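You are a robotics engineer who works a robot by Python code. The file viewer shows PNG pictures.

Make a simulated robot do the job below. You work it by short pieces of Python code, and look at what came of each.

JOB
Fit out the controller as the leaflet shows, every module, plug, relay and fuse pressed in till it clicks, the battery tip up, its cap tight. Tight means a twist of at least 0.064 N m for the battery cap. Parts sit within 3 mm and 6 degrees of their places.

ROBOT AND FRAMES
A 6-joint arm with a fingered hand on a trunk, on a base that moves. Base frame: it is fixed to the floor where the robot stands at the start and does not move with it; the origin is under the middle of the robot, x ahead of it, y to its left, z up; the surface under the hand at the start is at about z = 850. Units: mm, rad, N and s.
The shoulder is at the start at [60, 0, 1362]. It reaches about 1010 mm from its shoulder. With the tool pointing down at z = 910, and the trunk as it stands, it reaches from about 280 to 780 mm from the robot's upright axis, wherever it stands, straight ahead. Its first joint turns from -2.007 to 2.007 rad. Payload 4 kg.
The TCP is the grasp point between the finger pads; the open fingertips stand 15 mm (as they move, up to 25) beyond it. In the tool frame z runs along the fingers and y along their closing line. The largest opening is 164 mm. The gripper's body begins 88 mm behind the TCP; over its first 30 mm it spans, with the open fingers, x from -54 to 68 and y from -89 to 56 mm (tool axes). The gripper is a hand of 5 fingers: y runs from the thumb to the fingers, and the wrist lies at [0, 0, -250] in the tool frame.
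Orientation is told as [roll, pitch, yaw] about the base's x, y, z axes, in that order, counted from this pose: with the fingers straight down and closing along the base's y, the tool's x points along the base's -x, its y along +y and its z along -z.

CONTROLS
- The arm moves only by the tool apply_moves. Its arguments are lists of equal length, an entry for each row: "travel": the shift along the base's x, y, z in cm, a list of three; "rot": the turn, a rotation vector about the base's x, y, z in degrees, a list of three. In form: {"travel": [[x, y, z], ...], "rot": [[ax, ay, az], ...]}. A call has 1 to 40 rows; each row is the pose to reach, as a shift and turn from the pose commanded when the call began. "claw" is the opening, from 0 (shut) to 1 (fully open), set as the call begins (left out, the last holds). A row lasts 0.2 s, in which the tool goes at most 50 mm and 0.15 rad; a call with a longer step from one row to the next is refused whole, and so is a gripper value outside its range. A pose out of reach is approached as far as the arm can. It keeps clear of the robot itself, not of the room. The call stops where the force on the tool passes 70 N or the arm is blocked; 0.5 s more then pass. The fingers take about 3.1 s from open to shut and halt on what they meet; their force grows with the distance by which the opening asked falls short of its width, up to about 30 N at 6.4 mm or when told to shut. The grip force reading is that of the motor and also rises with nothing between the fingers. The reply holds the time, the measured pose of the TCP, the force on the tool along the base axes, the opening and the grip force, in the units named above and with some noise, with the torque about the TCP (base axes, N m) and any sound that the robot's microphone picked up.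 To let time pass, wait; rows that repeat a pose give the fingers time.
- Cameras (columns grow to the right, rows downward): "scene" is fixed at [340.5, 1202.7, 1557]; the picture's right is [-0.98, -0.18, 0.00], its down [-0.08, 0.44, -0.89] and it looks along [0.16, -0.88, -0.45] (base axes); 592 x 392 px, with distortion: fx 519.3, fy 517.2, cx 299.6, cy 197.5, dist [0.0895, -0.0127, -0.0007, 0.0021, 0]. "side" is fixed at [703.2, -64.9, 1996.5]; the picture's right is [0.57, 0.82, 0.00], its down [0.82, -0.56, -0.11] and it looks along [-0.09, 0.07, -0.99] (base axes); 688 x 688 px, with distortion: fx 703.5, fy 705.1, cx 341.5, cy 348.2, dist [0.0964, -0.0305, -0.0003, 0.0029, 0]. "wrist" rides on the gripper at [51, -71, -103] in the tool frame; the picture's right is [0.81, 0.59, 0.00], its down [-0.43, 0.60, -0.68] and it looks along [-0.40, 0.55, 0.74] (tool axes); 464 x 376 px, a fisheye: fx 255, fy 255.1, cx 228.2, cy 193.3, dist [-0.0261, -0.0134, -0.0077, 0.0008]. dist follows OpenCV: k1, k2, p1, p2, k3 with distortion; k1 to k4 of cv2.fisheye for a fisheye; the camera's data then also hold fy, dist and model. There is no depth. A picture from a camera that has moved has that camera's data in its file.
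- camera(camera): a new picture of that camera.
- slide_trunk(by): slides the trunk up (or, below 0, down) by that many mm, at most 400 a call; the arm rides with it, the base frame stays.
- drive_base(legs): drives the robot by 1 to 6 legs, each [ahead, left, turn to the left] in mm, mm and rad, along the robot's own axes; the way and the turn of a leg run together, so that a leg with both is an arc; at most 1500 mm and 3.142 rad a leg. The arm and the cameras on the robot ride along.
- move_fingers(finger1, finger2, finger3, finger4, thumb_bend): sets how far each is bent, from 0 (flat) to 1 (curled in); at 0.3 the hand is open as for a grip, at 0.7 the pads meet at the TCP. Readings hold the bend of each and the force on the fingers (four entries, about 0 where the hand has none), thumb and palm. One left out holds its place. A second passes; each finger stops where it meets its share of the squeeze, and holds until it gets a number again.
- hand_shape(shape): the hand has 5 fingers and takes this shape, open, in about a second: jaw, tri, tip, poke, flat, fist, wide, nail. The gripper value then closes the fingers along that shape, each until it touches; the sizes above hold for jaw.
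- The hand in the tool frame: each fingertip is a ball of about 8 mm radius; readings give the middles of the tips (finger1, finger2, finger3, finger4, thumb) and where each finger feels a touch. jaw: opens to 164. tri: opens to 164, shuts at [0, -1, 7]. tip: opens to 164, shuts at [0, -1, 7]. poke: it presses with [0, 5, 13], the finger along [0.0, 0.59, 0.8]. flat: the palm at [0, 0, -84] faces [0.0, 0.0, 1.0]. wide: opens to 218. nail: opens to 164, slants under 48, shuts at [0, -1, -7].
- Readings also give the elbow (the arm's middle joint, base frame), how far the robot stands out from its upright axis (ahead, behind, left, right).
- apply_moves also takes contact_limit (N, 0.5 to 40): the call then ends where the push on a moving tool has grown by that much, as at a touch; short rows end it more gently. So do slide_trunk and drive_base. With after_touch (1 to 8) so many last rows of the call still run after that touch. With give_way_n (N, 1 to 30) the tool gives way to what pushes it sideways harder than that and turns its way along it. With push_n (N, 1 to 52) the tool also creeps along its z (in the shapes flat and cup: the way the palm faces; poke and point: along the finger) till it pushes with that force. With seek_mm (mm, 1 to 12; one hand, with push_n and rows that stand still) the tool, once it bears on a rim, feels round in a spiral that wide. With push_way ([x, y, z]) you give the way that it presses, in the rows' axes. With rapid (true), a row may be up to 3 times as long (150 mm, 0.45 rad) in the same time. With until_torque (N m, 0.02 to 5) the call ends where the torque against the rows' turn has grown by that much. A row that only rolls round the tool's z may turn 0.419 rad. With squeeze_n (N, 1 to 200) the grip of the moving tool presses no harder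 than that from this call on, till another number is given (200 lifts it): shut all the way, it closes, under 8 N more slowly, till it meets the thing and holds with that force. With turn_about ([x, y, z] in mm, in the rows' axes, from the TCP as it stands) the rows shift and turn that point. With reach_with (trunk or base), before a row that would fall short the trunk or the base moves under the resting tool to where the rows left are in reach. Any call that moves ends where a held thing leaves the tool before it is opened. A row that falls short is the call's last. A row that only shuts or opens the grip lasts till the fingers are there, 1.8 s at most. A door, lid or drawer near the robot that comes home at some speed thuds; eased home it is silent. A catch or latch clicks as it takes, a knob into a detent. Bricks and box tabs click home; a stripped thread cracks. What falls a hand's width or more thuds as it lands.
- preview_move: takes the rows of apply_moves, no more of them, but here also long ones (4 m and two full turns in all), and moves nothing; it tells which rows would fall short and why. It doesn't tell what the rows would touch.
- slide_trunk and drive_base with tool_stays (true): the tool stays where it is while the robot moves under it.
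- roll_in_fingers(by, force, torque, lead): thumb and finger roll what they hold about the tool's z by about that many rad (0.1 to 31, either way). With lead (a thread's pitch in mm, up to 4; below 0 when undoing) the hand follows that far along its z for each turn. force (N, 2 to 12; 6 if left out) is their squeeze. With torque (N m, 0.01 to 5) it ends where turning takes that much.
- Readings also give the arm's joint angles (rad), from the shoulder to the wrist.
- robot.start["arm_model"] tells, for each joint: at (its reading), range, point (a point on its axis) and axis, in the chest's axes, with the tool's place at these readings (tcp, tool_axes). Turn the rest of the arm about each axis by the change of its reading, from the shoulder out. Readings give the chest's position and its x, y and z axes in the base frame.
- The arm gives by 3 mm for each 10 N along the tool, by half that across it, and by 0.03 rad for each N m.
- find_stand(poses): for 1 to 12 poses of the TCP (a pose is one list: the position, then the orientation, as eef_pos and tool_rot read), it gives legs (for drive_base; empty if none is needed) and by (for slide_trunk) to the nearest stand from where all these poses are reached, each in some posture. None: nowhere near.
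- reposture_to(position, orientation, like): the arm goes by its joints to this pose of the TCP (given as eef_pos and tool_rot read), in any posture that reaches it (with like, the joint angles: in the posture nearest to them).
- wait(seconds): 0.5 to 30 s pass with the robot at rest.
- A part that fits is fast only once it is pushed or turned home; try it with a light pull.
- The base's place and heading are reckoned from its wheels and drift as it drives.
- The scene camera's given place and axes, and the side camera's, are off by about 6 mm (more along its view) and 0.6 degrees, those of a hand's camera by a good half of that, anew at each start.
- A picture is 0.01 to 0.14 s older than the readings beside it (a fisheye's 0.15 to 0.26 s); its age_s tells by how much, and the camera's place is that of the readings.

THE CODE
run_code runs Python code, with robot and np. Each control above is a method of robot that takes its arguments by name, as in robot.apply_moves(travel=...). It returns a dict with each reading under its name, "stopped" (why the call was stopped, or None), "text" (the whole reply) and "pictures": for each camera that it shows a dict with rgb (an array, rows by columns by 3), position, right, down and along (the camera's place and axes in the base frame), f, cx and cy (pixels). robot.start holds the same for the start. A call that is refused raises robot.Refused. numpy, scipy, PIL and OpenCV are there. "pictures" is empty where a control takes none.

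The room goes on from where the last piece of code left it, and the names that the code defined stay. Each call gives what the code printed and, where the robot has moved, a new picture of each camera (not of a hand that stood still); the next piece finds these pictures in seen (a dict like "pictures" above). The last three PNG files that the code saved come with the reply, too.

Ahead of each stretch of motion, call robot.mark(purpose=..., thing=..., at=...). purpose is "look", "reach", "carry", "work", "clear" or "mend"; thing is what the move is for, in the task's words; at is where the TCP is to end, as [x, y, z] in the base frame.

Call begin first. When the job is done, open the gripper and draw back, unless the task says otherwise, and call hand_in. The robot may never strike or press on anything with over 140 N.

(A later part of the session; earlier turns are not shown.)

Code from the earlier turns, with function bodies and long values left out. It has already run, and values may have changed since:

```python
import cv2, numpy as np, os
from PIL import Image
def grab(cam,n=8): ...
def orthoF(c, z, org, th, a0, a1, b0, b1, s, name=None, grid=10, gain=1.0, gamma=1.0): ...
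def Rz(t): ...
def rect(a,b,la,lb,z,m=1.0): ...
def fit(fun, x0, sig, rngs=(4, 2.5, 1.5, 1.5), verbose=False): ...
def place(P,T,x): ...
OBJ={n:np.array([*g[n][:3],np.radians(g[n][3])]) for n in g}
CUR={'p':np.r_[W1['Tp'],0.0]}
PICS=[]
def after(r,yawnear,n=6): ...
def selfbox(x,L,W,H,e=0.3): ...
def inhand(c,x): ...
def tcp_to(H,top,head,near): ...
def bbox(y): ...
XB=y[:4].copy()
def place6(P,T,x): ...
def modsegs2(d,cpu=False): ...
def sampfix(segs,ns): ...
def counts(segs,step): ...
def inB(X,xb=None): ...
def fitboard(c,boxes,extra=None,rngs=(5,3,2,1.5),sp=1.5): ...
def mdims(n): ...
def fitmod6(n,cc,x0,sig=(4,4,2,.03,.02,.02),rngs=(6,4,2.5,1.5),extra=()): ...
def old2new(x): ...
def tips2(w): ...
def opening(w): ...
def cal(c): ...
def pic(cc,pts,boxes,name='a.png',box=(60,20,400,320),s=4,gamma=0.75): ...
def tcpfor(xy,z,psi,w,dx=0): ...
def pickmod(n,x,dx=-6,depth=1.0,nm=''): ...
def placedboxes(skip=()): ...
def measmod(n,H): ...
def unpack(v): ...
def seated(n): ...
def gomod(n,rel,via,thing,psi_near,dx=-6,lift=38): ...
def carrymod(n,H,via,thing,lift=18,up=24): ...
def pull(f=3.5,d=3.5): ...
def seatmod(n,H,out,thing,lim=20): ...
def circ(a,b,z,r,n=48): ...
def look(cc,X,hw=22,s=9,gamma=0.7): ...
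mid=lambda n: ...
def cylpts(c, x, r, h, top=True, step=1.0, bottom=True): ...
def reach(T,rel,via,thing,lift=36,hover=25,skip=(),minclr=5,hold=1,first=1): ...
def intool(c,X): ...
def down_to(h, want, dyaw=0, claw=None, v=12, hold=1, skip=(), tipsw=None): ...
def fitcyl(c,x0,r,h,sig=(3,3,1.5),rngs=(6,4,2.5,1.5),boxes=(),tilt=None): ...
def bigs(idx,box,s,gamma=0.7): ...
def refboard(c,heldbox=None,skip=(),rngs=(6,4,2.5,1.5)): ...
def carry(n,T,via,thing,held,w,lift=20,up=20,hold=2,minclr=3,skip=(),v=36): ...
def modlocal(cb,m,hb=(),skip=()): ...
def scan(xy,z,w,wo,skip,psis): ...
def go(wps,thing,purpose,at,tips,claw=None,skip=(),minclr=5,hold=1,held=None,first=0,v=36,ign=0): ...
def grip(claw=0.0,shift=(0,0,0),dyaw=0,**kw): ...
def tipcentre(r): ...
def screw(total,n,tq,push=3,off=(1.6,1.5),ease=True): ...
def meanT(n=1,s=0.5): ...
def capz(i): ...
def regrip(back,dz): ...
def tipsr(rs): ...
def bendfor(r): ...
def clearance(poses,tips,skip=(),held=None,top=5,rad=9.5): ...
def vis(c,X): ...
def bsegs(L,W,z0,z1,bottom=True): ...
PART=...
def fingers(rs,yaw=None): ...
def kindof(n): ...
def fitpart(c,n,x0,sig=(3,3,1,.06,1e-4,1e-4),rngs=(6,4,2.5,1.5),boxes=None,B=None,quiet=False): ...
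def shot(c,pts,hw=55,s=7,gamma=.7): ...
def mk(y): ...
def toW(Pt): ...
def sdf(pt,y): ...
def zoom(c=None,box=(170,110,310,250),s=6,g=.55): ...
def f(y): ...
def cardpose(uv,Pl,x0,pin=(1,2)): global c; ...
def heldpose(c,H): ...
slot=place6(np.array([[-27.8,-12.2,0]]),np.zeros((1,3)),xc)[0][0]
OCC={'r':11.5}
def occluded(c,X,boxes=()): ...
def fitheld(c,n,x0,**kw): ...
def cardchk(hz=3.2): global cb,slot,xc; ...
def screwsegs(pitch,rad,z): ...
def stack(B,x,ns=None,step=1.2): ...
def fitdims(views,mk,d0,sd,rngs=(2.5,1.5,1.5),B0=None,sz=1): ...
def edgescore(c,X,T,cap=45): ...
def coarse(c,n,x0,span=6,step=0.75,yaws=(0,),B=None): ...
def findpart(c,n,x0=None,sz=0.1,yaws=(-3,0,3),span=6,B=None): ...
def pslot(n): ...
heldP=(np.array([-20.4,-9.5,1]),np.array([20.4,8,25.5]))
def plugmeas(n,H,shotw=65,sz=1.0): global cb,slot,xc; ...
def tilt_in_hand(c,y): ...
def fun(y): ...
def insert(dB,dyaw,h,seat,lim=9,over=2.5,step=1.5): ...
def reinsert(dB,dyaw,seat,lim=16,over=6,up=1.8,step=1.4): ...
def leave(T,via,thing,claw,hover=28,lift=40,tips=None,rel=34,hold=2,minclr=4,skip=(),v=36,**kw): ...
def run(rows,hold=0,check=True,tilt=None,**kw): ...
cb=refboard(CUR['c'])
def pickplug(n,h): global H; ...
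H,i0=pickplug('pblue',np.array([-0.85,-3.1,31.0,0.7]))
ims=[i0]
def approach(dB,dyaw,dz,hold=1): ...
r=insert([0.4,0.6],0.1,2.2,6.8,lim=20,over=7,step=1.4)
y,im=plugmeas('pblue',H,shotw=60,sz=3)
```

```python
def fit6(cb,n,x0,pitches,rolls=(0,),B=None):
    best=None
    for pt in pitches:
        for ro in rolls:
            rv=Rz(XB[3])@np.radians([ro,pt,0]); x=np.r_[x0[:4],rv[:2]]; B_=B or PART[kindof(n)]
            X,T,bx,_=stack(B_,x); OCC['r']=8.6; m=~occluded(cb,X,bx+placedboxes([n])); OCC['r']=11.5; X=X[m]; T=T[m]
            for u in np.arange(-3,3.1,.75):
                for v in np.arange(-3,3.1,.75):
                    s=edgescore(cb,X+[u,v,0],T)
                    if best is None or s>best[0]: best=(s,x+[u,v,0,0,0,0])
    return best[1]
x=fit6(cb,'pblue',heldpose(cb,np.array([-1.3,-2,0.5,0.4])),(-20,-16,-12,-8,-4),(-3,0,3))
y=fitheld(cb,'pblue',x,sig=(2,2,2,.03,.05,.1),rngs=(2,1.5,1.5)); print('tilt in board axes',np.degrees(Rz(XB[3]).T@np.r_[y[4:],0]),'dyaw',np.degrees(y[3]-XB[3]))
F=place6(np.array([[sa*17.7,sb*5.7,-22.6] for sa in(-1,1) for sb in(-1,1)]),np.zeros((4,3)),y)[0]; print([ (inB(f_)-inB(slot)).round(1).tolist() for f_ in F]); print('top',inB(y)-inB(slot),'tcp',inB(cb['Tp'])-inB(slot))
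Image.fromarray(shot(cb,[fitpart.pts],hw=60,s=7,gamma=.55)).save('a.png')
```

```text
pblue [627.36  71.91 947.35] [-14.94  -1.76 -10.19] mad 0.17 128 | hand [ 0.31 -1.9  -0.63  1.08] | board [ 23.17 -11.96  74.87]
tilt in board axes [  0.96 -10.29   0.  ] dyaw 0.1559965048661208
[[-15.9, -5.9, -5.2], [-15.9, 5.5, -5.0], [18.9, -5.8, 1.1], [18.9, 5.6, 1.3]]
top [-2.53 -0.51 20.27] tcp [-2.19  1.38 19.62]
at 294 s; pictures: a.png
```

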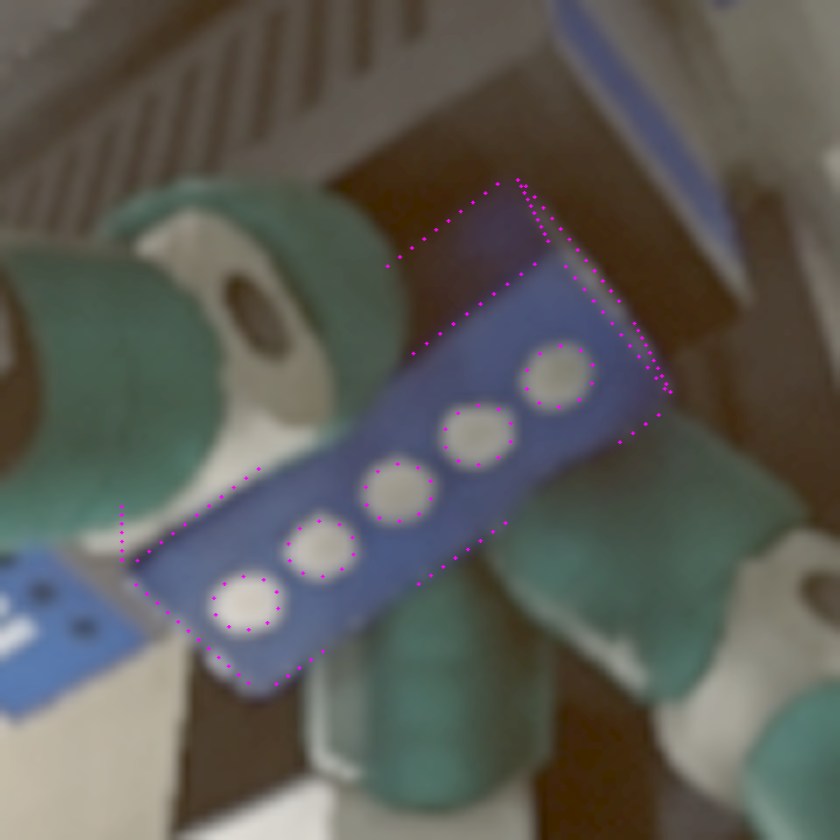

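```python
robot.mark(purpose='mend',thing='blue plug',at=[float(v) for v in pslot('pblue')+[0,0,17]])
p=CUR['p']; eA=Rz(XB[3])@np.array([1,0,0]); eB=Rz(XB[3])@np.array([0,1,0])
r=run([p+np.r_[eA*da+[0,0,dz],0] for da,dz in ((-0.6,-0.3),(-1.3,-0.6),(-2.0,-1.0),(-2.5,-1.6),(-2.5,-2.2))],hold=1,check=False)
def pitchmeas(n,pitches=(-12,-8,-4,0,4),hz=0.5):
    global cb,slot
    slot=pslot(n); c=cal(CUR['c']); H_=np.array([-0.3,-1.8,hz,0.4]); cb=refboard(CUR['c'],selfbox(heldpose(c,H_),44,19,25,-1),skip=[n])
    x=fit6(cb,n,heldpose(cb,H_),pitches,(0,)); y=fitheld(cb,n,x,sig=(2,2,1,.03,.05,.1),rngs=(2,1.5,1.5)); print('tilt in board axes',np.degrees(Rz(XB[3]).T@np.r_[y[4:],0]),'dyaw',np.degrees(y[3]-XB[3]))
    F=place6(np.array([[sa*17.7,sb*5.7,-22.6] for sa in(-1,1) for sb in(-1,1)]),np.zeros((4,3)),y)[0]; print([ (inB(f_)-inB(slot)).round(1).tolist() for f_ in F]); print('top',inB(y)-inB(slot),'tcp',inB(cb['Tp'])-inB(slot))
    return shot(cb,[fitpart.pts],hw=60,s=7,gamma=.55)
Image.fromarray(pitchmeas('pblue')).save('a.png')
```

```text
t 294.9 pos [627.8, 76.0, 946.4] rot [ -0.4   -0.06 -15.87] F [-1.7, -1.6, 8.0] T [-0.06, -0.11, -0.03] w 17.6 gf 20.6 ff [0.0, 9.7, 11.7, 0.0, 21.7, 0.0] stopped None
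   > touch: [-, [7.0, 8.3, 6.3], [-5.5, 8.0, 5.1], -, [0.0, -8.5, 4.5]]
   > joints allow a turn about the tool's z of: [4.363, -1.745]
   cam-derived [627.56  73.47 947.64 -15.87] tilt [-0.43  0.05] pic 115
   board fit: cam shift [ 0.25  0.39 -1.2 ] [ 0.08 -0.05 -0.12] n 669 mad 0.18
   pblue [627.2   72.08 947.02] [-14.79  -0.71 -10.95] mad 0.20 137 | hand [ 0.1  -1.88 -0.56  1.19] | board [ 22.97 -11.84  74.53]
tilt in board axes [  2.17 -10.76   0.  ] dyaw 0.30782105442209917
[[-15.9, -5.3, -5.8], [-16.0, 6.1, -5.4], [18.9, -5.2, 0.8], [18.8, 6.2, 1.3]]
top [-2.73 -0.39 19.93] tcp [-2.6   1.48 19.35]
at 295 s; pictures: scene, wrist, side, a.png
```

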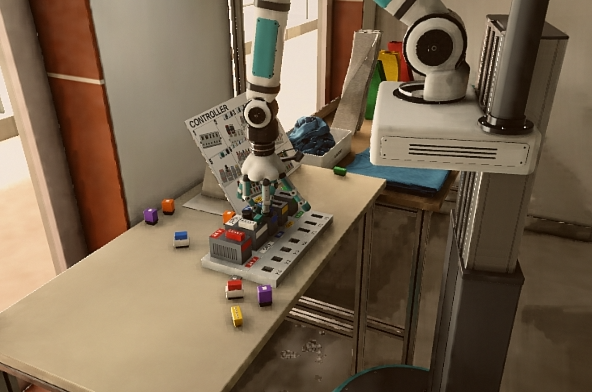

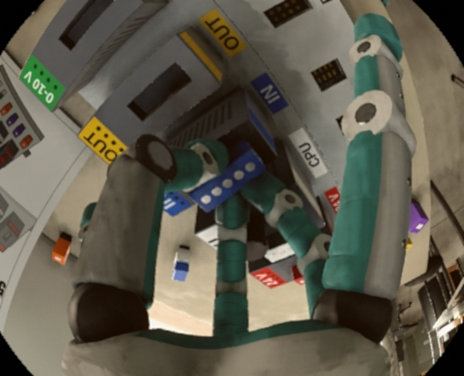

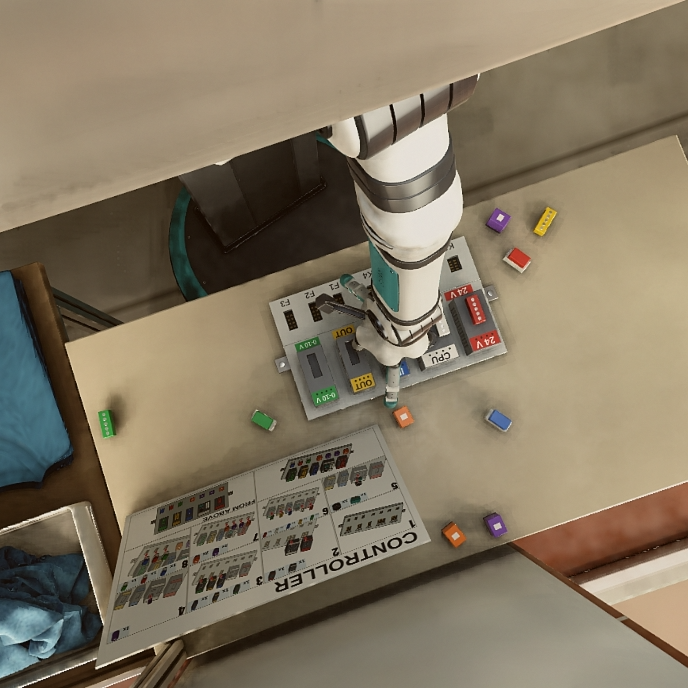

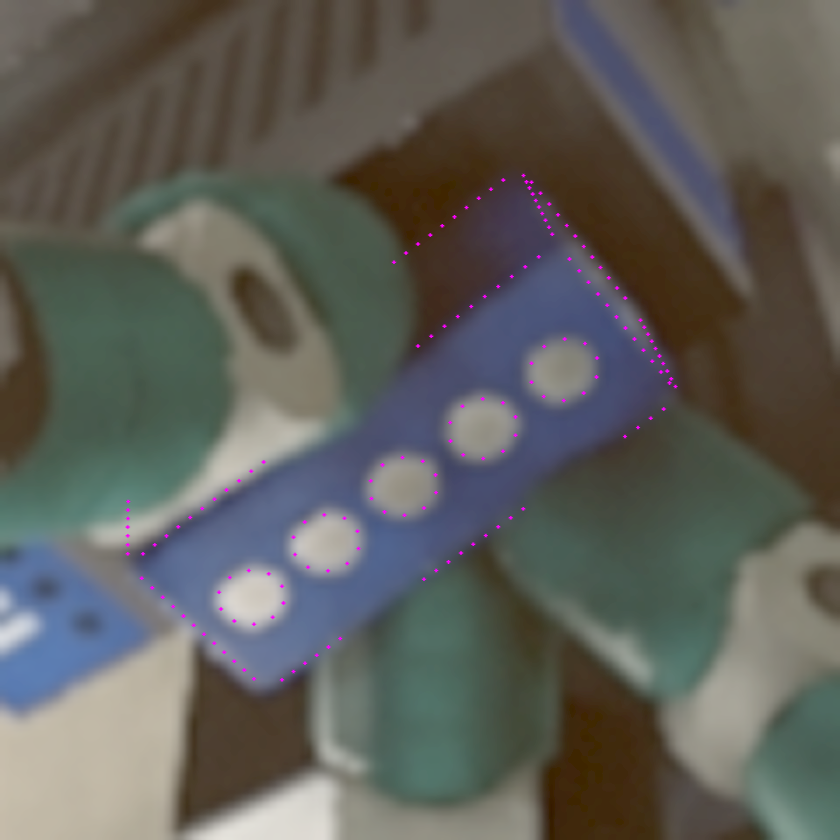

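```python
p=CUR['p']; print(p,CUR['m'])
r=run([p+np.r_[eA*da+eB*db+[0,0,dz],dy] for da,db,dz,dy in ((0,0,2,0),(-0.3,-0.2,3.6,-0.2),(-1.0,-0.5,3.9,-0.5),(-1.5,-0.7,3.9,-0.6))],hold=2,check=False)
Image.fromarray(pitchmeas('pblue')).save('a.png')
```

```text
[626.47  75.72 945.84 -15.97] [627.56  73.47 947.64 -15.87]
t 296.2 pos [628.3, 74.8, 947.8] rot [ -0.06   0.17 -16.39] F [1.2, -2.1, 0.6] T [-0.04, -0.01, 0.02] w 18.5 gf 20.3 ff [0.0, 9.8, 10.8, 0.0, 20.7, 0.1] stopped None
   > mean force: [0.99, -1.92, 0.65]
   > touch: [-, [6.8, 8.2, 5.1], [-5.8, 8.1, 4.8], -, [-0.3, -10.8, 4.9]]
   > joints allow a turn about the tool's z of: [4.363, -1.745]
   cam-derived [628.49  74.02 948.14 -16.4 ] tilt [0.02 0.15] pic 116
   board fit: cam shift [-1.43 -0.39 -0.79] [ 0.05 -0.02 -0.08] n 690 mad 0.17
   pblue [627.09  71.83 947.19] [-15.24  -0.11  -8.39] mad 0.15 123 | hand [-0.53 -1.73  0.16  1.25] | board [ 22.93 -12.12  74.7 ]
tilt in board axes [ 2.08 -8.13  0.  ] dyaw -0.13984456513491947
[[-17.1, -5.5, -5.0], [-17.1, 5.9, -4.6], [17.9, -5.6, 0.0], [17.9, 5.8, 0.4]]
top [-2.77 -0.67 20.1 ] tcp [-3.26  1.07 20.26]
at 296 s; pictures: scene, wrist, side, a.png
```

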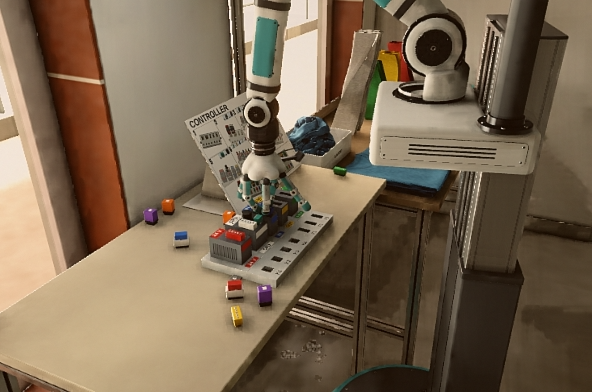

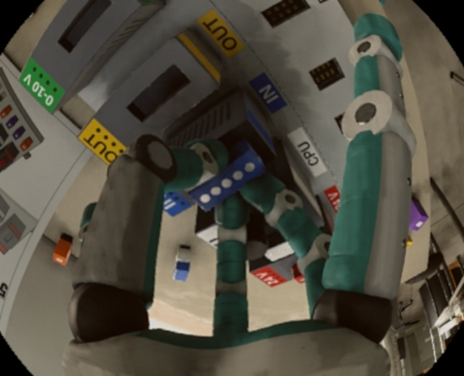

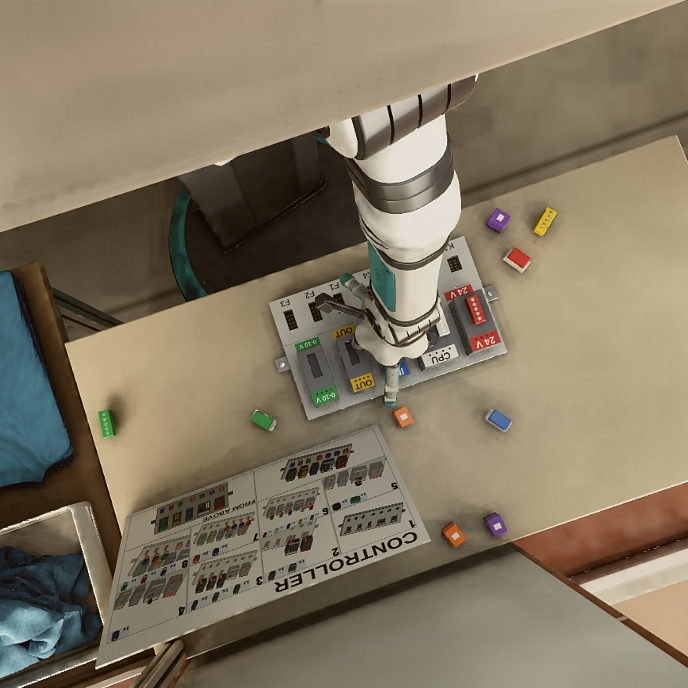

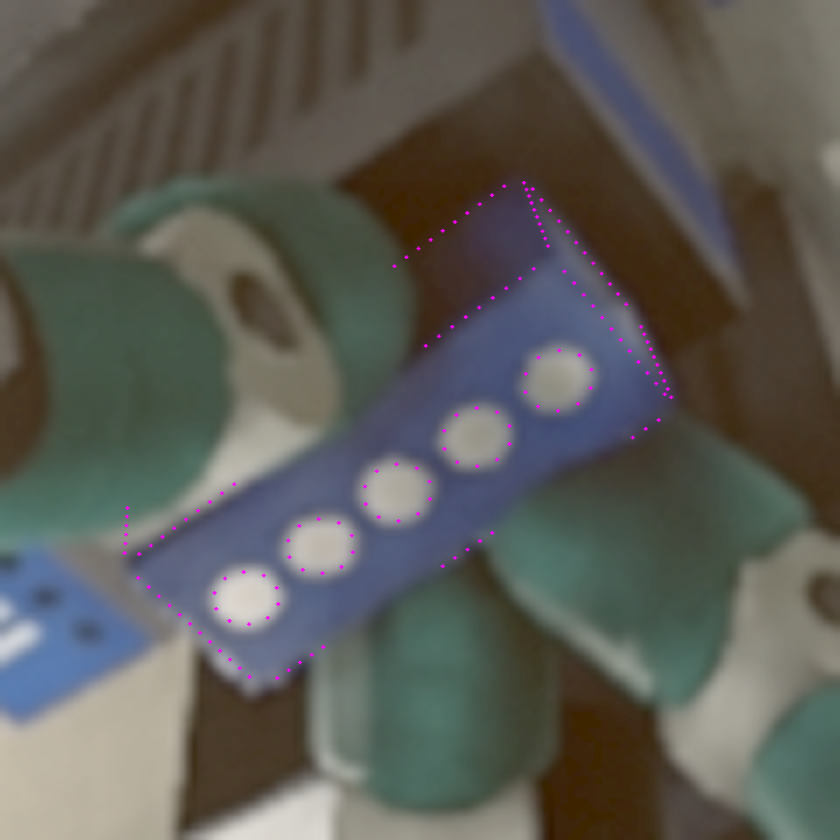

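```python
V=eA*(-14.6)+eB*(-1.0)+np.array([0,0,-20.3]); angs=[0,0.8,2,3.2,4.4,5.6,6.8,7.5]
r=robot.apply_moves(travel=[((eB*-0.8+eA*0.1*i/7)/10).tolist() for i,a_ in enumerate(angs)],rot=[(eB*a_).tolist() for a_ in angs],turn_about=V.tolist(),contact_limit=8)
after(r,-16); CUR['p']=CUR['m'].copy()
Image.fromarray(pitchmeas('pblue',(-6,-3,0,3),hz=0.2)).save('a.png')
```

```text
t 298.3 pos [629.6, 74.6, 946.9] rot [ -0.4    7.51 -16.39] F [-0.5, -1.7, 6.0] T [-0.02, -0.08, 0.02] w 17.9 gf 20.6 ff [0.0, 9.9, 11.9, 0.0, 20.1, 0.1] stopped None
   > touch: [-, [7.0, 7.6, 5.6], [-5.7, 8.2, 4.5], -, [0.1, -9.2, 5.3]]
   > joints allow a turn about the tool's z of: [4.363, -1.571]
   cam-derived [629.36  73.19 947.7  -16.31] tilt [1.75 7.36] pic 117
   board fit: cam shift [-1.27  0.39 -0.58] [-0.15 -0.33 -0.09] n 745 mad 0.19
   pblue [626.91  71.21 948.51] [-15.21  -0.81  -6.29] mad 0.22 149 | hand [ 0.64 -2.62 -1.3   1.19] | board [ 22.92 -12.76  76.03]
tilt in board axes [ 0.85 -6.28  0.  ] dyaw -0.11122872392559138
[[-17.9, -6.6, -3.1], [-17.9, 4.8, -2.9], [17.3, -6.7, 0.8], [17.3, 4.7, 1.0]]
top [-2.78 -1.31 21.43] tcp [-2.26  1.29 20.04]
at 298 s; pictures: scene, wrist, side, a.png
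```

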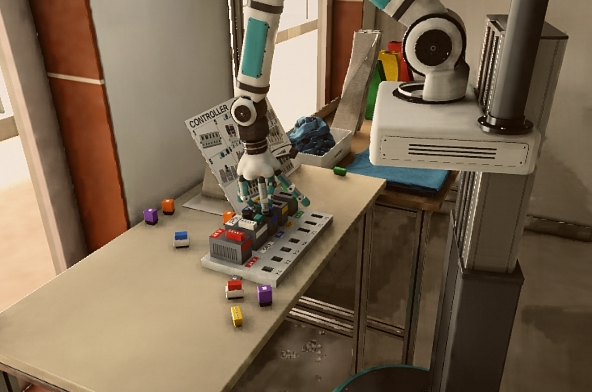

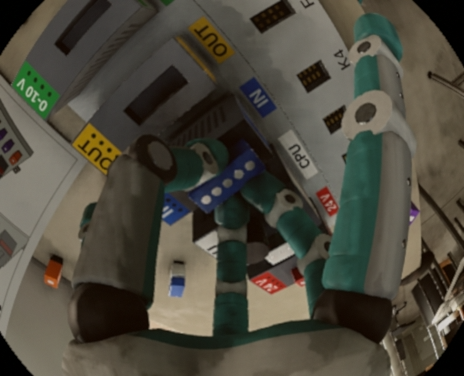

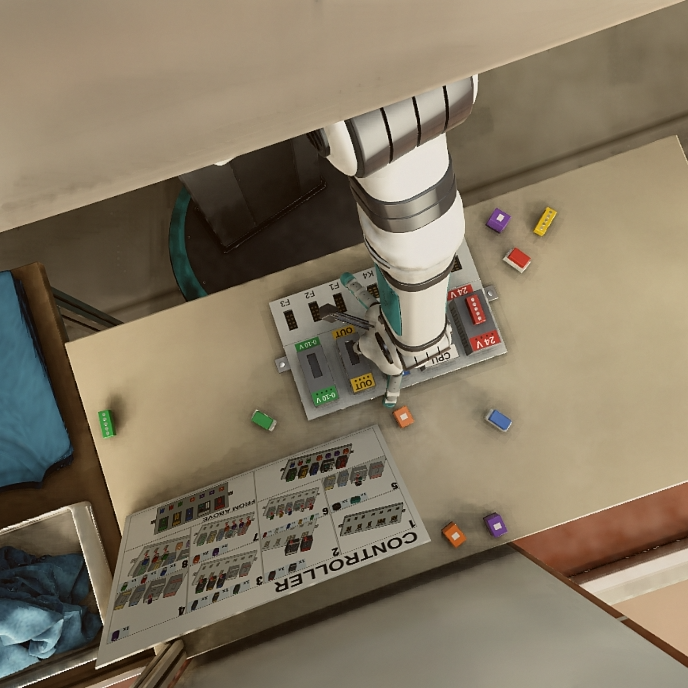

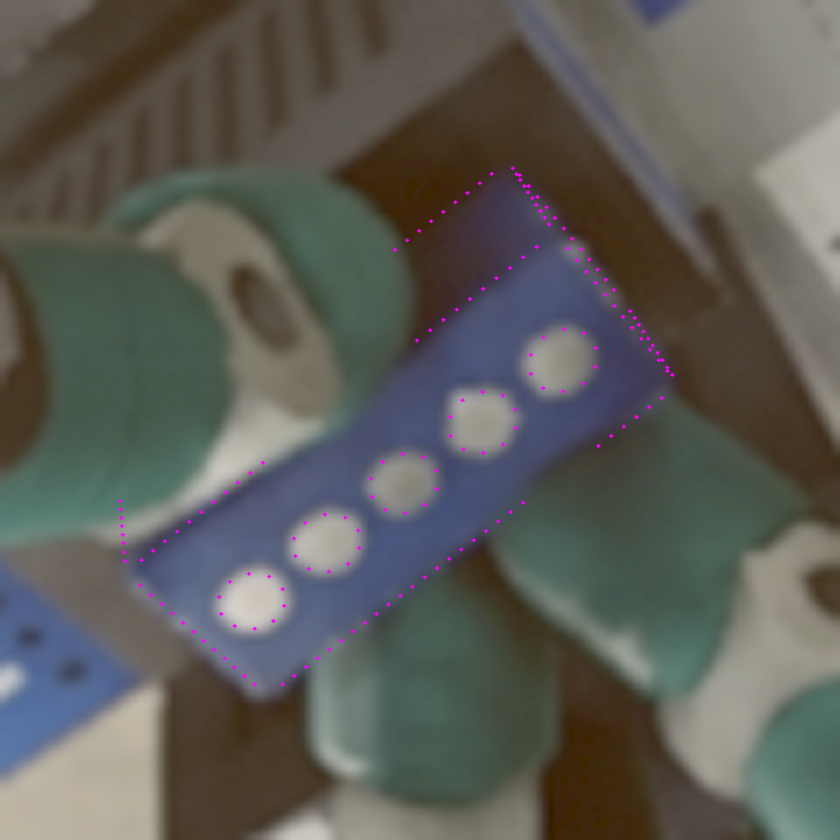

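```python
ims=[]
def slotfit(i,m,b0=0):
    cb_=refboard(PICS[i]); 
    def fun(y):
        S=rect(y[0],y[1],y[2],y[3],0,1.5); X,T_=place(*sampfix(S,[24,8,24,8]),np.r_[OBJ[m][:3],XB[3]+y[4]]); return [(cb_,X,T_,placedboxes([m]))]
    y=fit(fun,[-15.8,b0,36.2,12.7,0],[1.5,1.5,1.5,1.5,.02],rngs=(2.5,1.5,1.2)); print(i,m,y[:4],'yaw %.2f'%np.degrees(y[4]),'mad %.2f'%fit.mad,fit.n,'cam',inB(cb_['position']))
    return orthoF(cb_,OBJ[m][2],OBJ[m],XB[3],-46,14,b0-20,b0+20,9,None,grid=0,gamma=.6)
for i in (79,87,102,107): ims.append(slotfit(i,'mIN'))
im2=[slotfit(i,m) for i,m in ((112,'out'),(87,'out'),(112,'v010'))]+[slotfit(92,'cpu',15.6)]
Image.fromarray(np.vstack([np.hstack(ims),np.hstack(im2)])).save('a.png')
```

```text
board fit: cam shift [-1.79 -0.15 -0.1 ] [ 0.12 -0.22  0.05] n 618 mad 0.17
79 mIN [-16.05  -0.13  36.6   12.97] yaw -0.38 mad 0.09 64 cam [-38.46 -24.8  190.9 ]
   board fit: cam shift [-0.25 -0.12 -0.24] [ 0.13 -0.19 -0.05] n 815 mad 0.15
87 mIN [-16.03  -0.11  36.32  12.94] yaw -0.29 mad 0.10 47 cam [-47.55 -35.29 223.99]
   board fit: cam shift [-0.11  0.2   0.33] [-0.11 -0.02  0.12] n 503 mad 0.14
102 mIN [-15.74  -0.11  36.7   12.89] yaw -0.38 mad 0.06 64 cam [ 81.81  19.98 189.98]
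   board fit: cam shift [-0.45 -1.54 -0.35] [-0.03  0.02  0.1 ] n 666 mad 0.18
107 mIN [-15.62  -0.06  36.55  12.82] yaw -0.32 mad 0.07 64 cam [ 98.91  20.33 197.95]
   board fit: cam shift [-0.13 -0.29 -1.26] [ 0.09  0.02 -0.18] n 769 mad 0.17
112 out [-16.13  -0.2   36.72  12.93] yaw -0.30 mad 0.11 64 cam [-28.75 -83.93 186.47]
   board fit: cam shift [-0.25 -0.12 -0.24] [ 0.13 -0.19 -0.05] n 815 mad 0.15
87 out [-16.14  -0.07  36.6   12.76] yaw -0.48 mad 0.06 64 cam [-47.55 -35.29 223.99]
   board fit: cam shift [-0.13 -0.29 -1.26] [ 0.09  0.02 -0.18] n 769 mad 0.17
112 v010 [-15.89  -0.11  36.14  12.49] yaw -0.43 mad 0.09 49 cam [-28.75 -83.93 186.47]
   board fit: cam shift [ 0.31  1.09 -0.47] [ 0.04 -0.1   0.08] n 409 mad 0.20
92 cpu [-15.8  15.6  36.2  12.7] yaw 0.00 mad -1.00 0 cam [-27.05  55.6  185.05]
at 298 s; pictures: a.png
```

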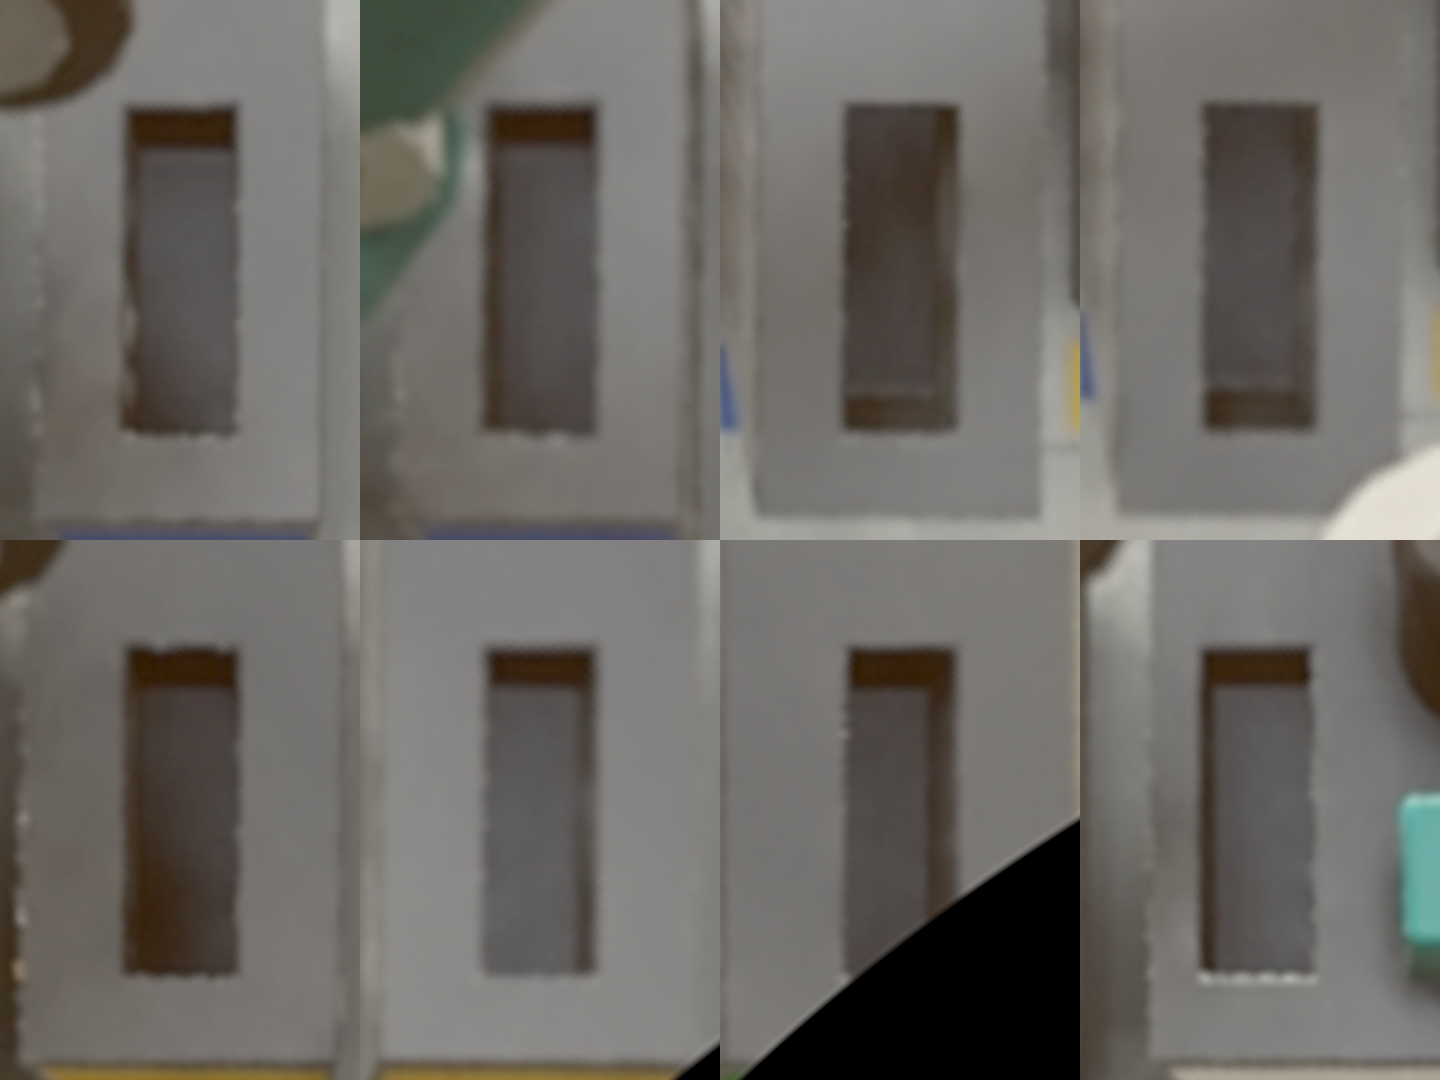

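```python
p=CUR['p']
r=run([p+np.r_[eA*da+eB*db+[0,0,dz],dy] for da,db,dz,dy in ((0,0,1.5,0),(0,-0.5,2.6,-0.2),(0,-1.2,2.6,-0.4),(0,-1.6,2.4,-0.5))],hold=2,check=False)
Image.fromarray(pitchmeas('pblue',(-6,-4,-2,0),hz=-0.3)).save('a.png')
```

```text
t 299.5 pos [629.2, 73.7, 948.2] rot [ -0.46   7.56 -16.79] F [-0.1, 0.5, 0.1] T [0.01, -0.07, -0.04] w 17.8 gf 19.5 ff [0.1, 9.7, 11.5, 0.0, 18.6, 0.1] stopped None
   > mean force: [0.38, 0.81, -0.37]
   > touch: [-, [7.0, 7.1, 5.5], [-6.2, 7.6, 4.7], -, [0.8, -8.9, 5.7]]
   > joints allow a turn about the tool's z of: [4.363, -1.571]
   cam-derived [628.57  73.19 949.75 -16.85] tilt [1.89 7.36] pic 118
   board fit: cam shift [-0.23 -0.22 -1.57] [-0.11 -0.07 -0.02] n 762 mad 0.18
   pblue [625.98  69.66 951.15] [-16.88  -2.37  -6.07] mad 0.24 148 | hand [ 1.67 -3.87 -2.74  0.01] | board [ 22.42 -14.5   78.66]
tilt in board axes [-0.71 -6.48  0.  ] dyaw -1.7772753696330557
[[-18.5, -8.5, -0.4], [-18.1, 2.9, -0.5], [16.7, -9.6, 3.7], [17.0, 1.8, 3.6]]
top [-3.28 -3.05 24.06] tcp [-1.86  0.76 21.1 ]
at 300 s; pictures: scene, wrist, side, a.png
```

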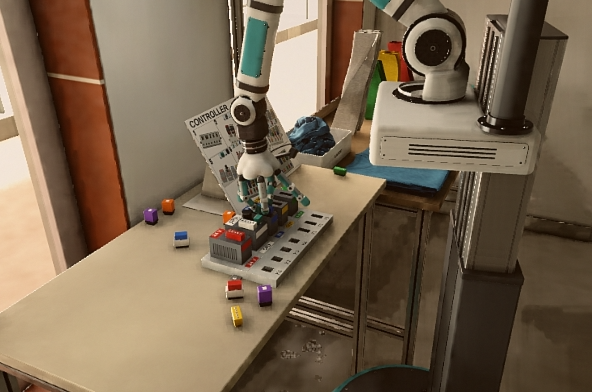

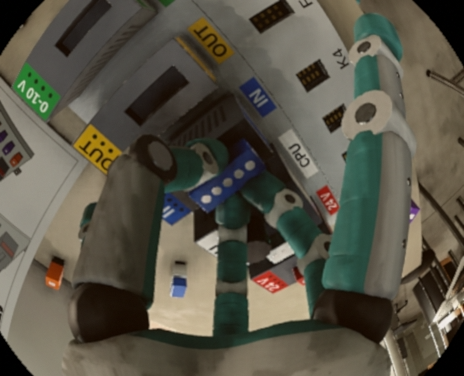

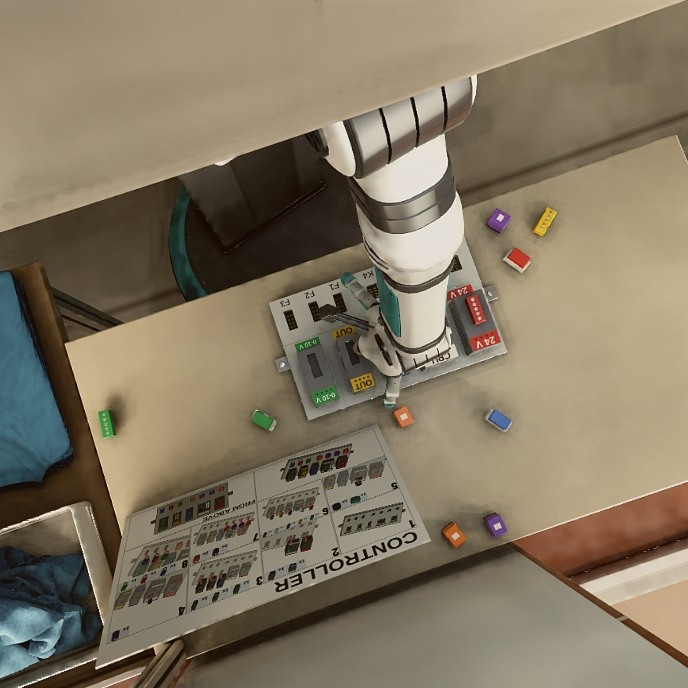

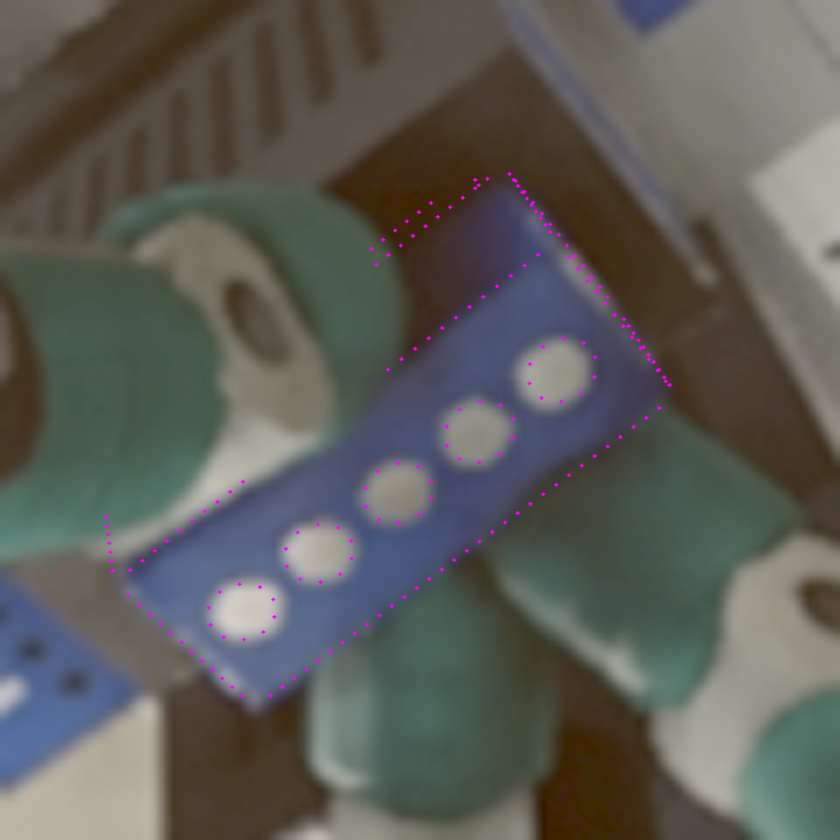

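```python
def report(y):
    print('      tilt in board axes',np.degrees(Rz(XB[3]).T@np.r_[y[4:],0])[:2],'dyaw %.2f'%np.degrees(y[3]-XB[3]),'top',inB(y)-inB(slot))
    F=place6(np.array([[sa*17.7,sb*5.7,-22.6] for sa in(-1,1) for sb in(-1,1)]),np.zeros((4,3)),y)[0]; print('     ',[ (inB(f_)-inB(slot)).round(1).tolist() for f_ in F])
for i in (116,117,118):
    cb_=refboard(PICS[i],selfbox(np.r_[slot+[0,0,22],XB[3]],44,19,22,-1),skip=['pblue']); print(i,'tcp',inB(cb_['Tp'])-inB(slot))
    for hz in (0.5,-0.5):
        x0=np.r_[cb_['Tp']+cb_['TR']@np.array([0.2,-1.9,hz]),XB[3]-0.005]; x=fit6(cb_,'pblue',x0,(-9,-7,-5,-3))
        y=fitheld(cb_,'pblue',x,sig=(2,2,.02,.01,.01,.1),rngs=(2,1.5,1.5),B=PART['plug'][:1]); report(y)
Image.fromarray(shot(cb_,[fitpart.pts],hw=60,s=7,gamma=.55)).save('a.png')
```

```text
board fit: cam shift [-1.42 -0.4  -0.78] [ 0.06 -0.02 -0.08] n 681 mad 0.17
116 tcp [-3.26  1.07 20.27]
   pblue [627.28  71.97 946.86] [-15.33  -1.47  -7.79] mad 0.16 122 | hand [-0.67 -1.53  0.5   1.16] | board [ 23.07 -11.93  74.37]
      tilt in board axes [ 0.61 -7.9 ] dyaw -0.23 top [-2.63 -0.48 19.77]
      [[-17.1, -5.9, -5.1], [-17.0, 5.5, -5.0], [18.0, -6.0, -0.2], [18.0, 5.4, -0.1]]
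   pblue [626.68  71.47 947.85] [-15.49  -1.96  -8.15] mad 0.17 130 | hand [-0.24 -2.18 -0.5   1.  ] | board [ 22.63 -12.57  75.37]
      tilt in board axes [ 0.23 -8.38] dyaw -0.39 top [-3.07 -1.12 20.77]
      [[-17.3, -6.6, -4.2], [-17.3, 4.8, -4.1], [17.7, -6.9, 1.0], [17.8, 4.5, 1.0]]
   board fit: cam shift [-1.27  0.39 -0.58] [-0.15 -0.33 -0.09] n 745 mad 0.19
117 tcp [-2.26  1.29 20.04]
   pblue [627.83  72.16 946.67] [-14.73  -0.63  -5.16] mad 0.15 123 | hand [-0.21 -1.44  0.44  1.67] | board [ 23.56 -11.6   74.18]
      tilt in board axes [ 0.74 -5.14] dyaw 0.37 top [-2.14 -0.15 19.58]
      [[-17.7, -5.7, -4.6], [-17.8, 5.7, -4.4], [17.6, -5.5, -1.4], [17.5, 5.9, -1.3]]
   pblue [627.35  71.65 947.66] [-15.06  -1.06  -5.75] mad 0.22 140 | hand [ 0.23 -2.07 -0.5   1.34] | board [ 23.23 -12.22  75.17]
      tilt in board axes [ 0.48 -5.83] dyaw 0.04 top [-2.47 -0.77 20.57]
      [[-17.8, -6.3, -3.8], [-17.8, 5.1, -3.7], [17.4, -6.3, -0.2], [17.4, 5.1, -0.1]]
   board fit: cam shift [-0.23 -0.22 -1.57] [-0.11 -0.07 -0.02] n 762 mad 0.18
118 tcp [-1.86  0.76 21.1 ]
   pblue [627.79  71.38 947.73] [-14.92  -0.5   -3.74] mad 0.18 132 | hand [ 0.01 -1.67  0.47  1.96] | board [ 23.72 -12.36  75.24]
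      tilt in board axes [ 0.49 -3.74] dyaw 0.18 top [-1.98 -0.91 20.64]
      [[-18.2, -6.5, -3.1], [-18.2, 4.9, -3.0], [17.2, -6.4, -0.8], [17.1, 5.0, -0.7]]
   pblue [627.35  70.86 948.72] [-14.98  -1.19  -4.04] mad 0.17 141 | hand [ 0.41 -2.31 -0.47  1.91] | board [ 23.43 -12.98  76.23]
      tilt in board axes [-0.1  -4.21] dyaw 0.12 top [-2.27 -1.53 21.63]
      [[-18.3, -7.3, -2.2], [-18.3, 4.1, -2.2], [17.1, -7.2, 0.4], [17.0, 4.2, 0.4]]
at 300 s; pictures: a.png
```

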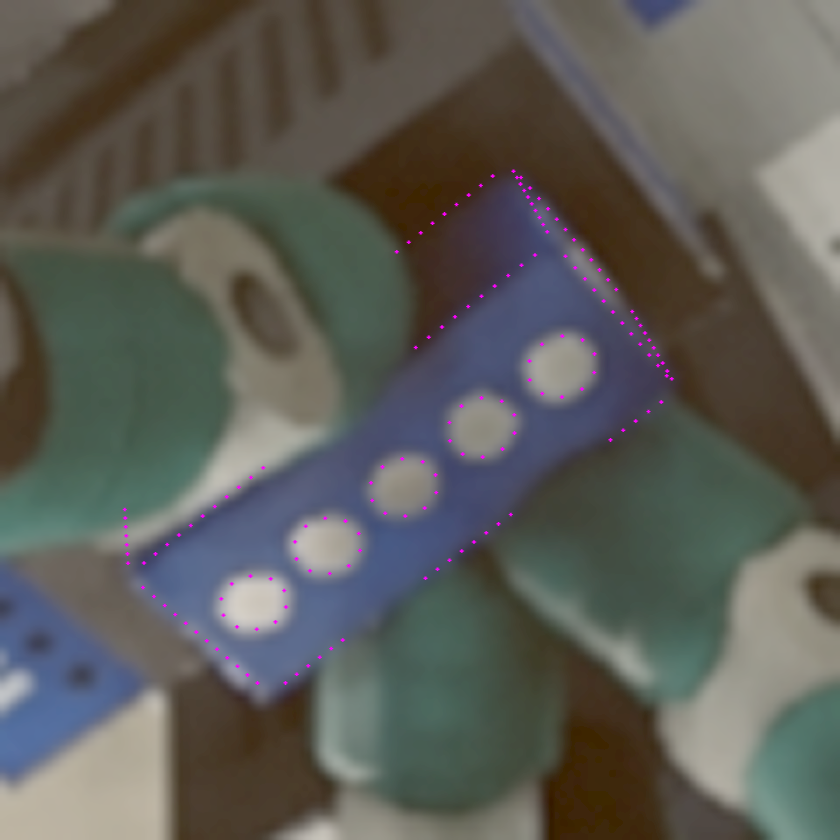

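```python
p=CUR['p']; zs=np.arange(1,14.1,1.2)
r=run([p+np.r_[eA*min(1.2,max(0,z-2)*0.3)+eB*min(0.3,z*0.1)+[0,0,-z],0] for z in zs],contact_limit=20,check=False); print(r['fingertips'])
cb=refboard(CUR['c'],selfbox(np.r_[slot+[0,0,22],XB[3]],44,19,22,-1),skip=['pblue']); print('tcp',inB(cb['Tp'])-inB(slot))
x=fit6(cb,'pblue',np.r_[cb['Tp']+cb['TR']@np.array([0,-1.7,0.3]),XB[3]-0.005],(-7,-5,-3,-1,1)); y=fitheld(cb,'pblue',x,sig=(2,2,.02,.01,.01,.1),rngs=(2,1.5,1.5),B=PART['plug'][:1]); report(y)
Image.fromarray(shot(cb,[fitpart.pts],hw=60,s=7,gamma=.55)).save('a.png')
```

```text
t 302.0 pos [629.4, 73.2, 945.4] rot [ -0.52   7.73 -16.9 ] F [-3.0, 1.0, 5.3] T [-0.02, -0.05, 0.0] w 17.9 gf 19.9 ff [0.0, 10.8, 11.8, 0.0, 19.0, 0.0] stopped stopped in row 10: the force on the tool changed by as much as was asked; the commanded pose now lies on the row's line, as far along as the tool got
   > touch: [-, [6.9, 7.8, 6.2], [-4.8, 9.1, 5.4], -, [0.5, -9.0, 4.5]]
   > joints allow a turn about the tool's z of: [4.363, -1.571]
   > stopped in row 10: the force on the tool changed by as much as was asked; the commanded pose now lies on the row's line, as far along as the tool got
   cam-derived [628.2   72.86 946.1  -16.91] tilt [1.85 7.48] pic 119
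[[100.9, -33.3, 0.5], [8.2, 12.9, 5.7], [-4.7, 13.9, 4.6], [-89.3, -29.1, 5.2], [0.2, -13.6, 4.6]]
   board fit: cam shift [-0.24  0.06 -0.47] [-0.06 -0.09 -0.07] n 742 mad 0.19
tcp [-2.22  0.62 18.54]
   pblue [627.19  72.29 945.35] [-14.47  -1.63  -5.78] mad 0.20 134 | hand [ 0.51 -0.82  0.36  2.52] | board [ 22.91 -11.64  72.86]
      tilt in board axes [-0.07 -6.01] dyaw 0.63 top [-2.79 -0.19 18.26]
      [[-18.0, -6.1, -6.1], [-18.1, 5.3, -6.1], [17.2, -5.7, -2.3], [17.1, 5.7, -2.4]]
at 302 s; pictures: scene, wrist, side, a.png
```

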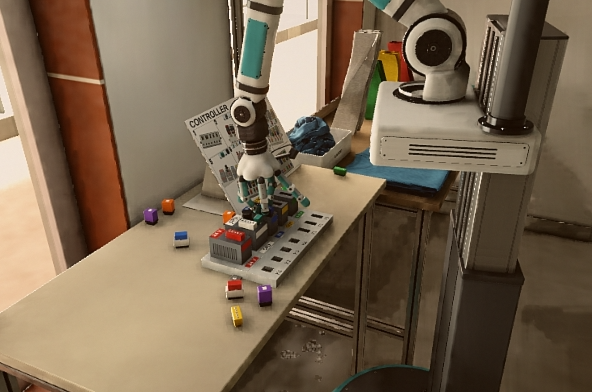

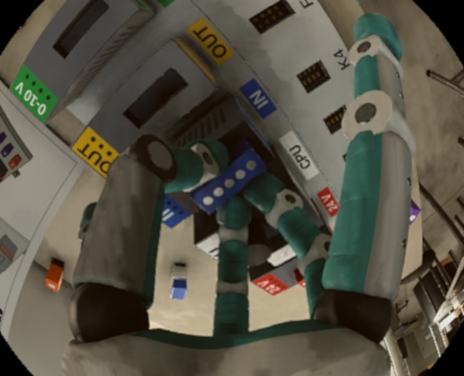

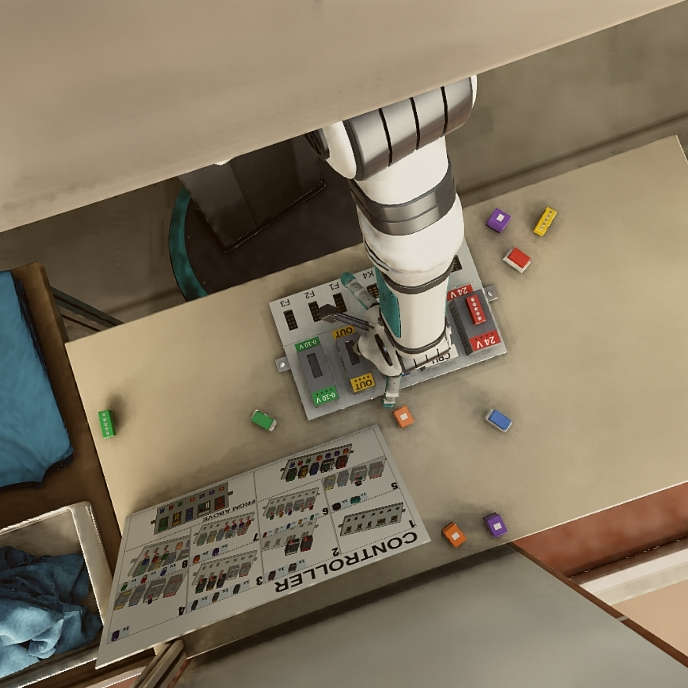

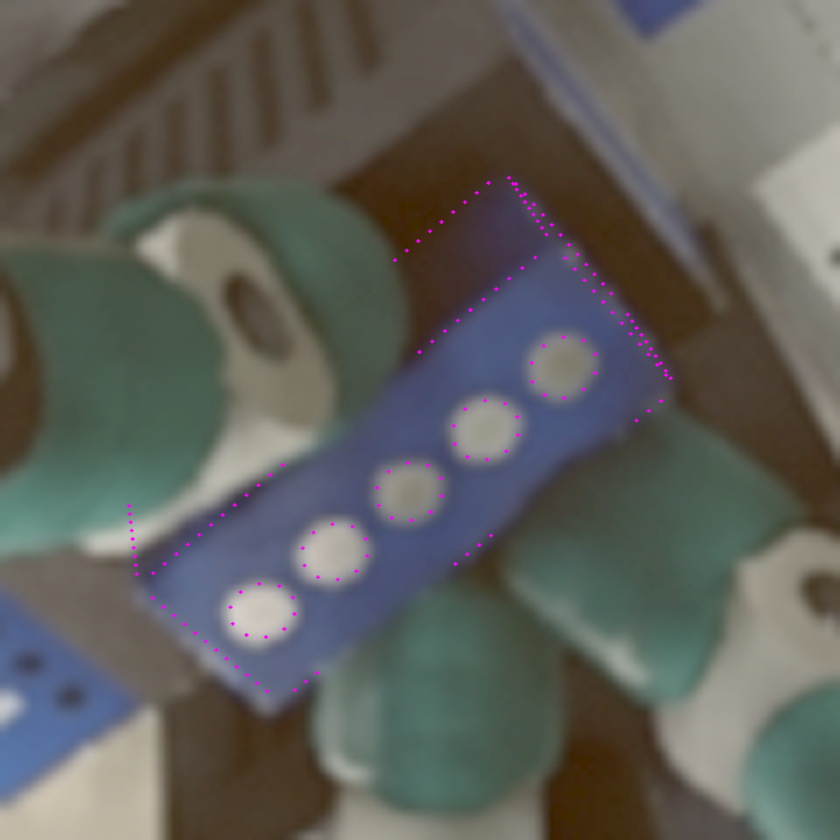

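```python
ims=[]
for hz in (-2.5,-1.5,-0.5):
    x=fit6(cb,'pblue',np.r_[cb['Tp']+cb['TR']@np.array([0.8,-1.7,hz]),XB[3]-0.005],(-11,-9,-7,-5)); y=fitheld(cb,'pblue',x,sig=(2,2,.02,.02,.02,.1),rngs=(2,1.5,1.5),B=PART['plug'][:1]); report(y)
    ims.append(shot(cb,[fitpart.pts],hw=45,s=6,gamma=.5))
sg=grab('scene',24); b=(255*(cv2.resize(sg['rgb'][185:240,235:290],None,fx=14,fy=14,interpolation=cv2.INTER_CUBIC)/255.)**0.6).astype(np.uint8)
w=grab('wrist',30); a=np.clip(255*(cv2.resize(w['f32'][120:230,180:290],None,fx=7,fy=7,interpolation=cv2.INTER_CUBIC).clip(0)/130.)**0.7,0,255).astype(np.uint8)
Image.fromarray(np.hstack(ims)).save('a.png'); Image.fromarray(np.hstack([a,b])).save('b.png')
```

```text
pblue [625.78  70.77 948.23] [-15.45  -3.5   -6.86] mad 0.21 152 | hand [ 1.78 -2.71 -2.36  1.53] | board [ 21.94 -13.48  75.74]
      tilt in board axes [-1.6  -7.53] dyaw -0.35 top [-3.76 -2.03 21.14]
      [[-18.4, -8.3, -3.4], [-18.3, 3.1, -3.7], [16.7, -8.4, 1.2], [16.8, 3.0, 0.9]]
   pblue [626.31  71.29 947.24] [-14.84  -2.28  -6.42] mad 0.20 151 | hand [ 1.31 -2.05 -1.43  2.15] | board [ 22.31 -12.83  74.75]
      tilt in board axes [-0.53 -6.79] dyaw 0.26 top [-3.39 -1.38 20.15]
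      [[-18.3, -7.4, -4.3], [-18.3, 4.0, -4.4], [16.9, -7.2, -0.1], [16.8, 4.2, -0.3]]
   pblue [626.79  71.82 946.25] [-14.44  -1.37  -5.97] mad 0.19 141 | hand [ 0.87 -1.4  -0.5   2.55] | board [ 22.65 -12.2   73.76]
      tilt in board axes [ 0.23 -6.12] dyaw 0.66 top [-3.05 -0.75 19.16]
      [[-18.2, -6.6, -5.2], [-18.3, 4.8, -5.2], [17.0, -6.2, -1.4], [16.9, 5.2, -1.4]]
at 302 s; pictures: a.png, b.png
```

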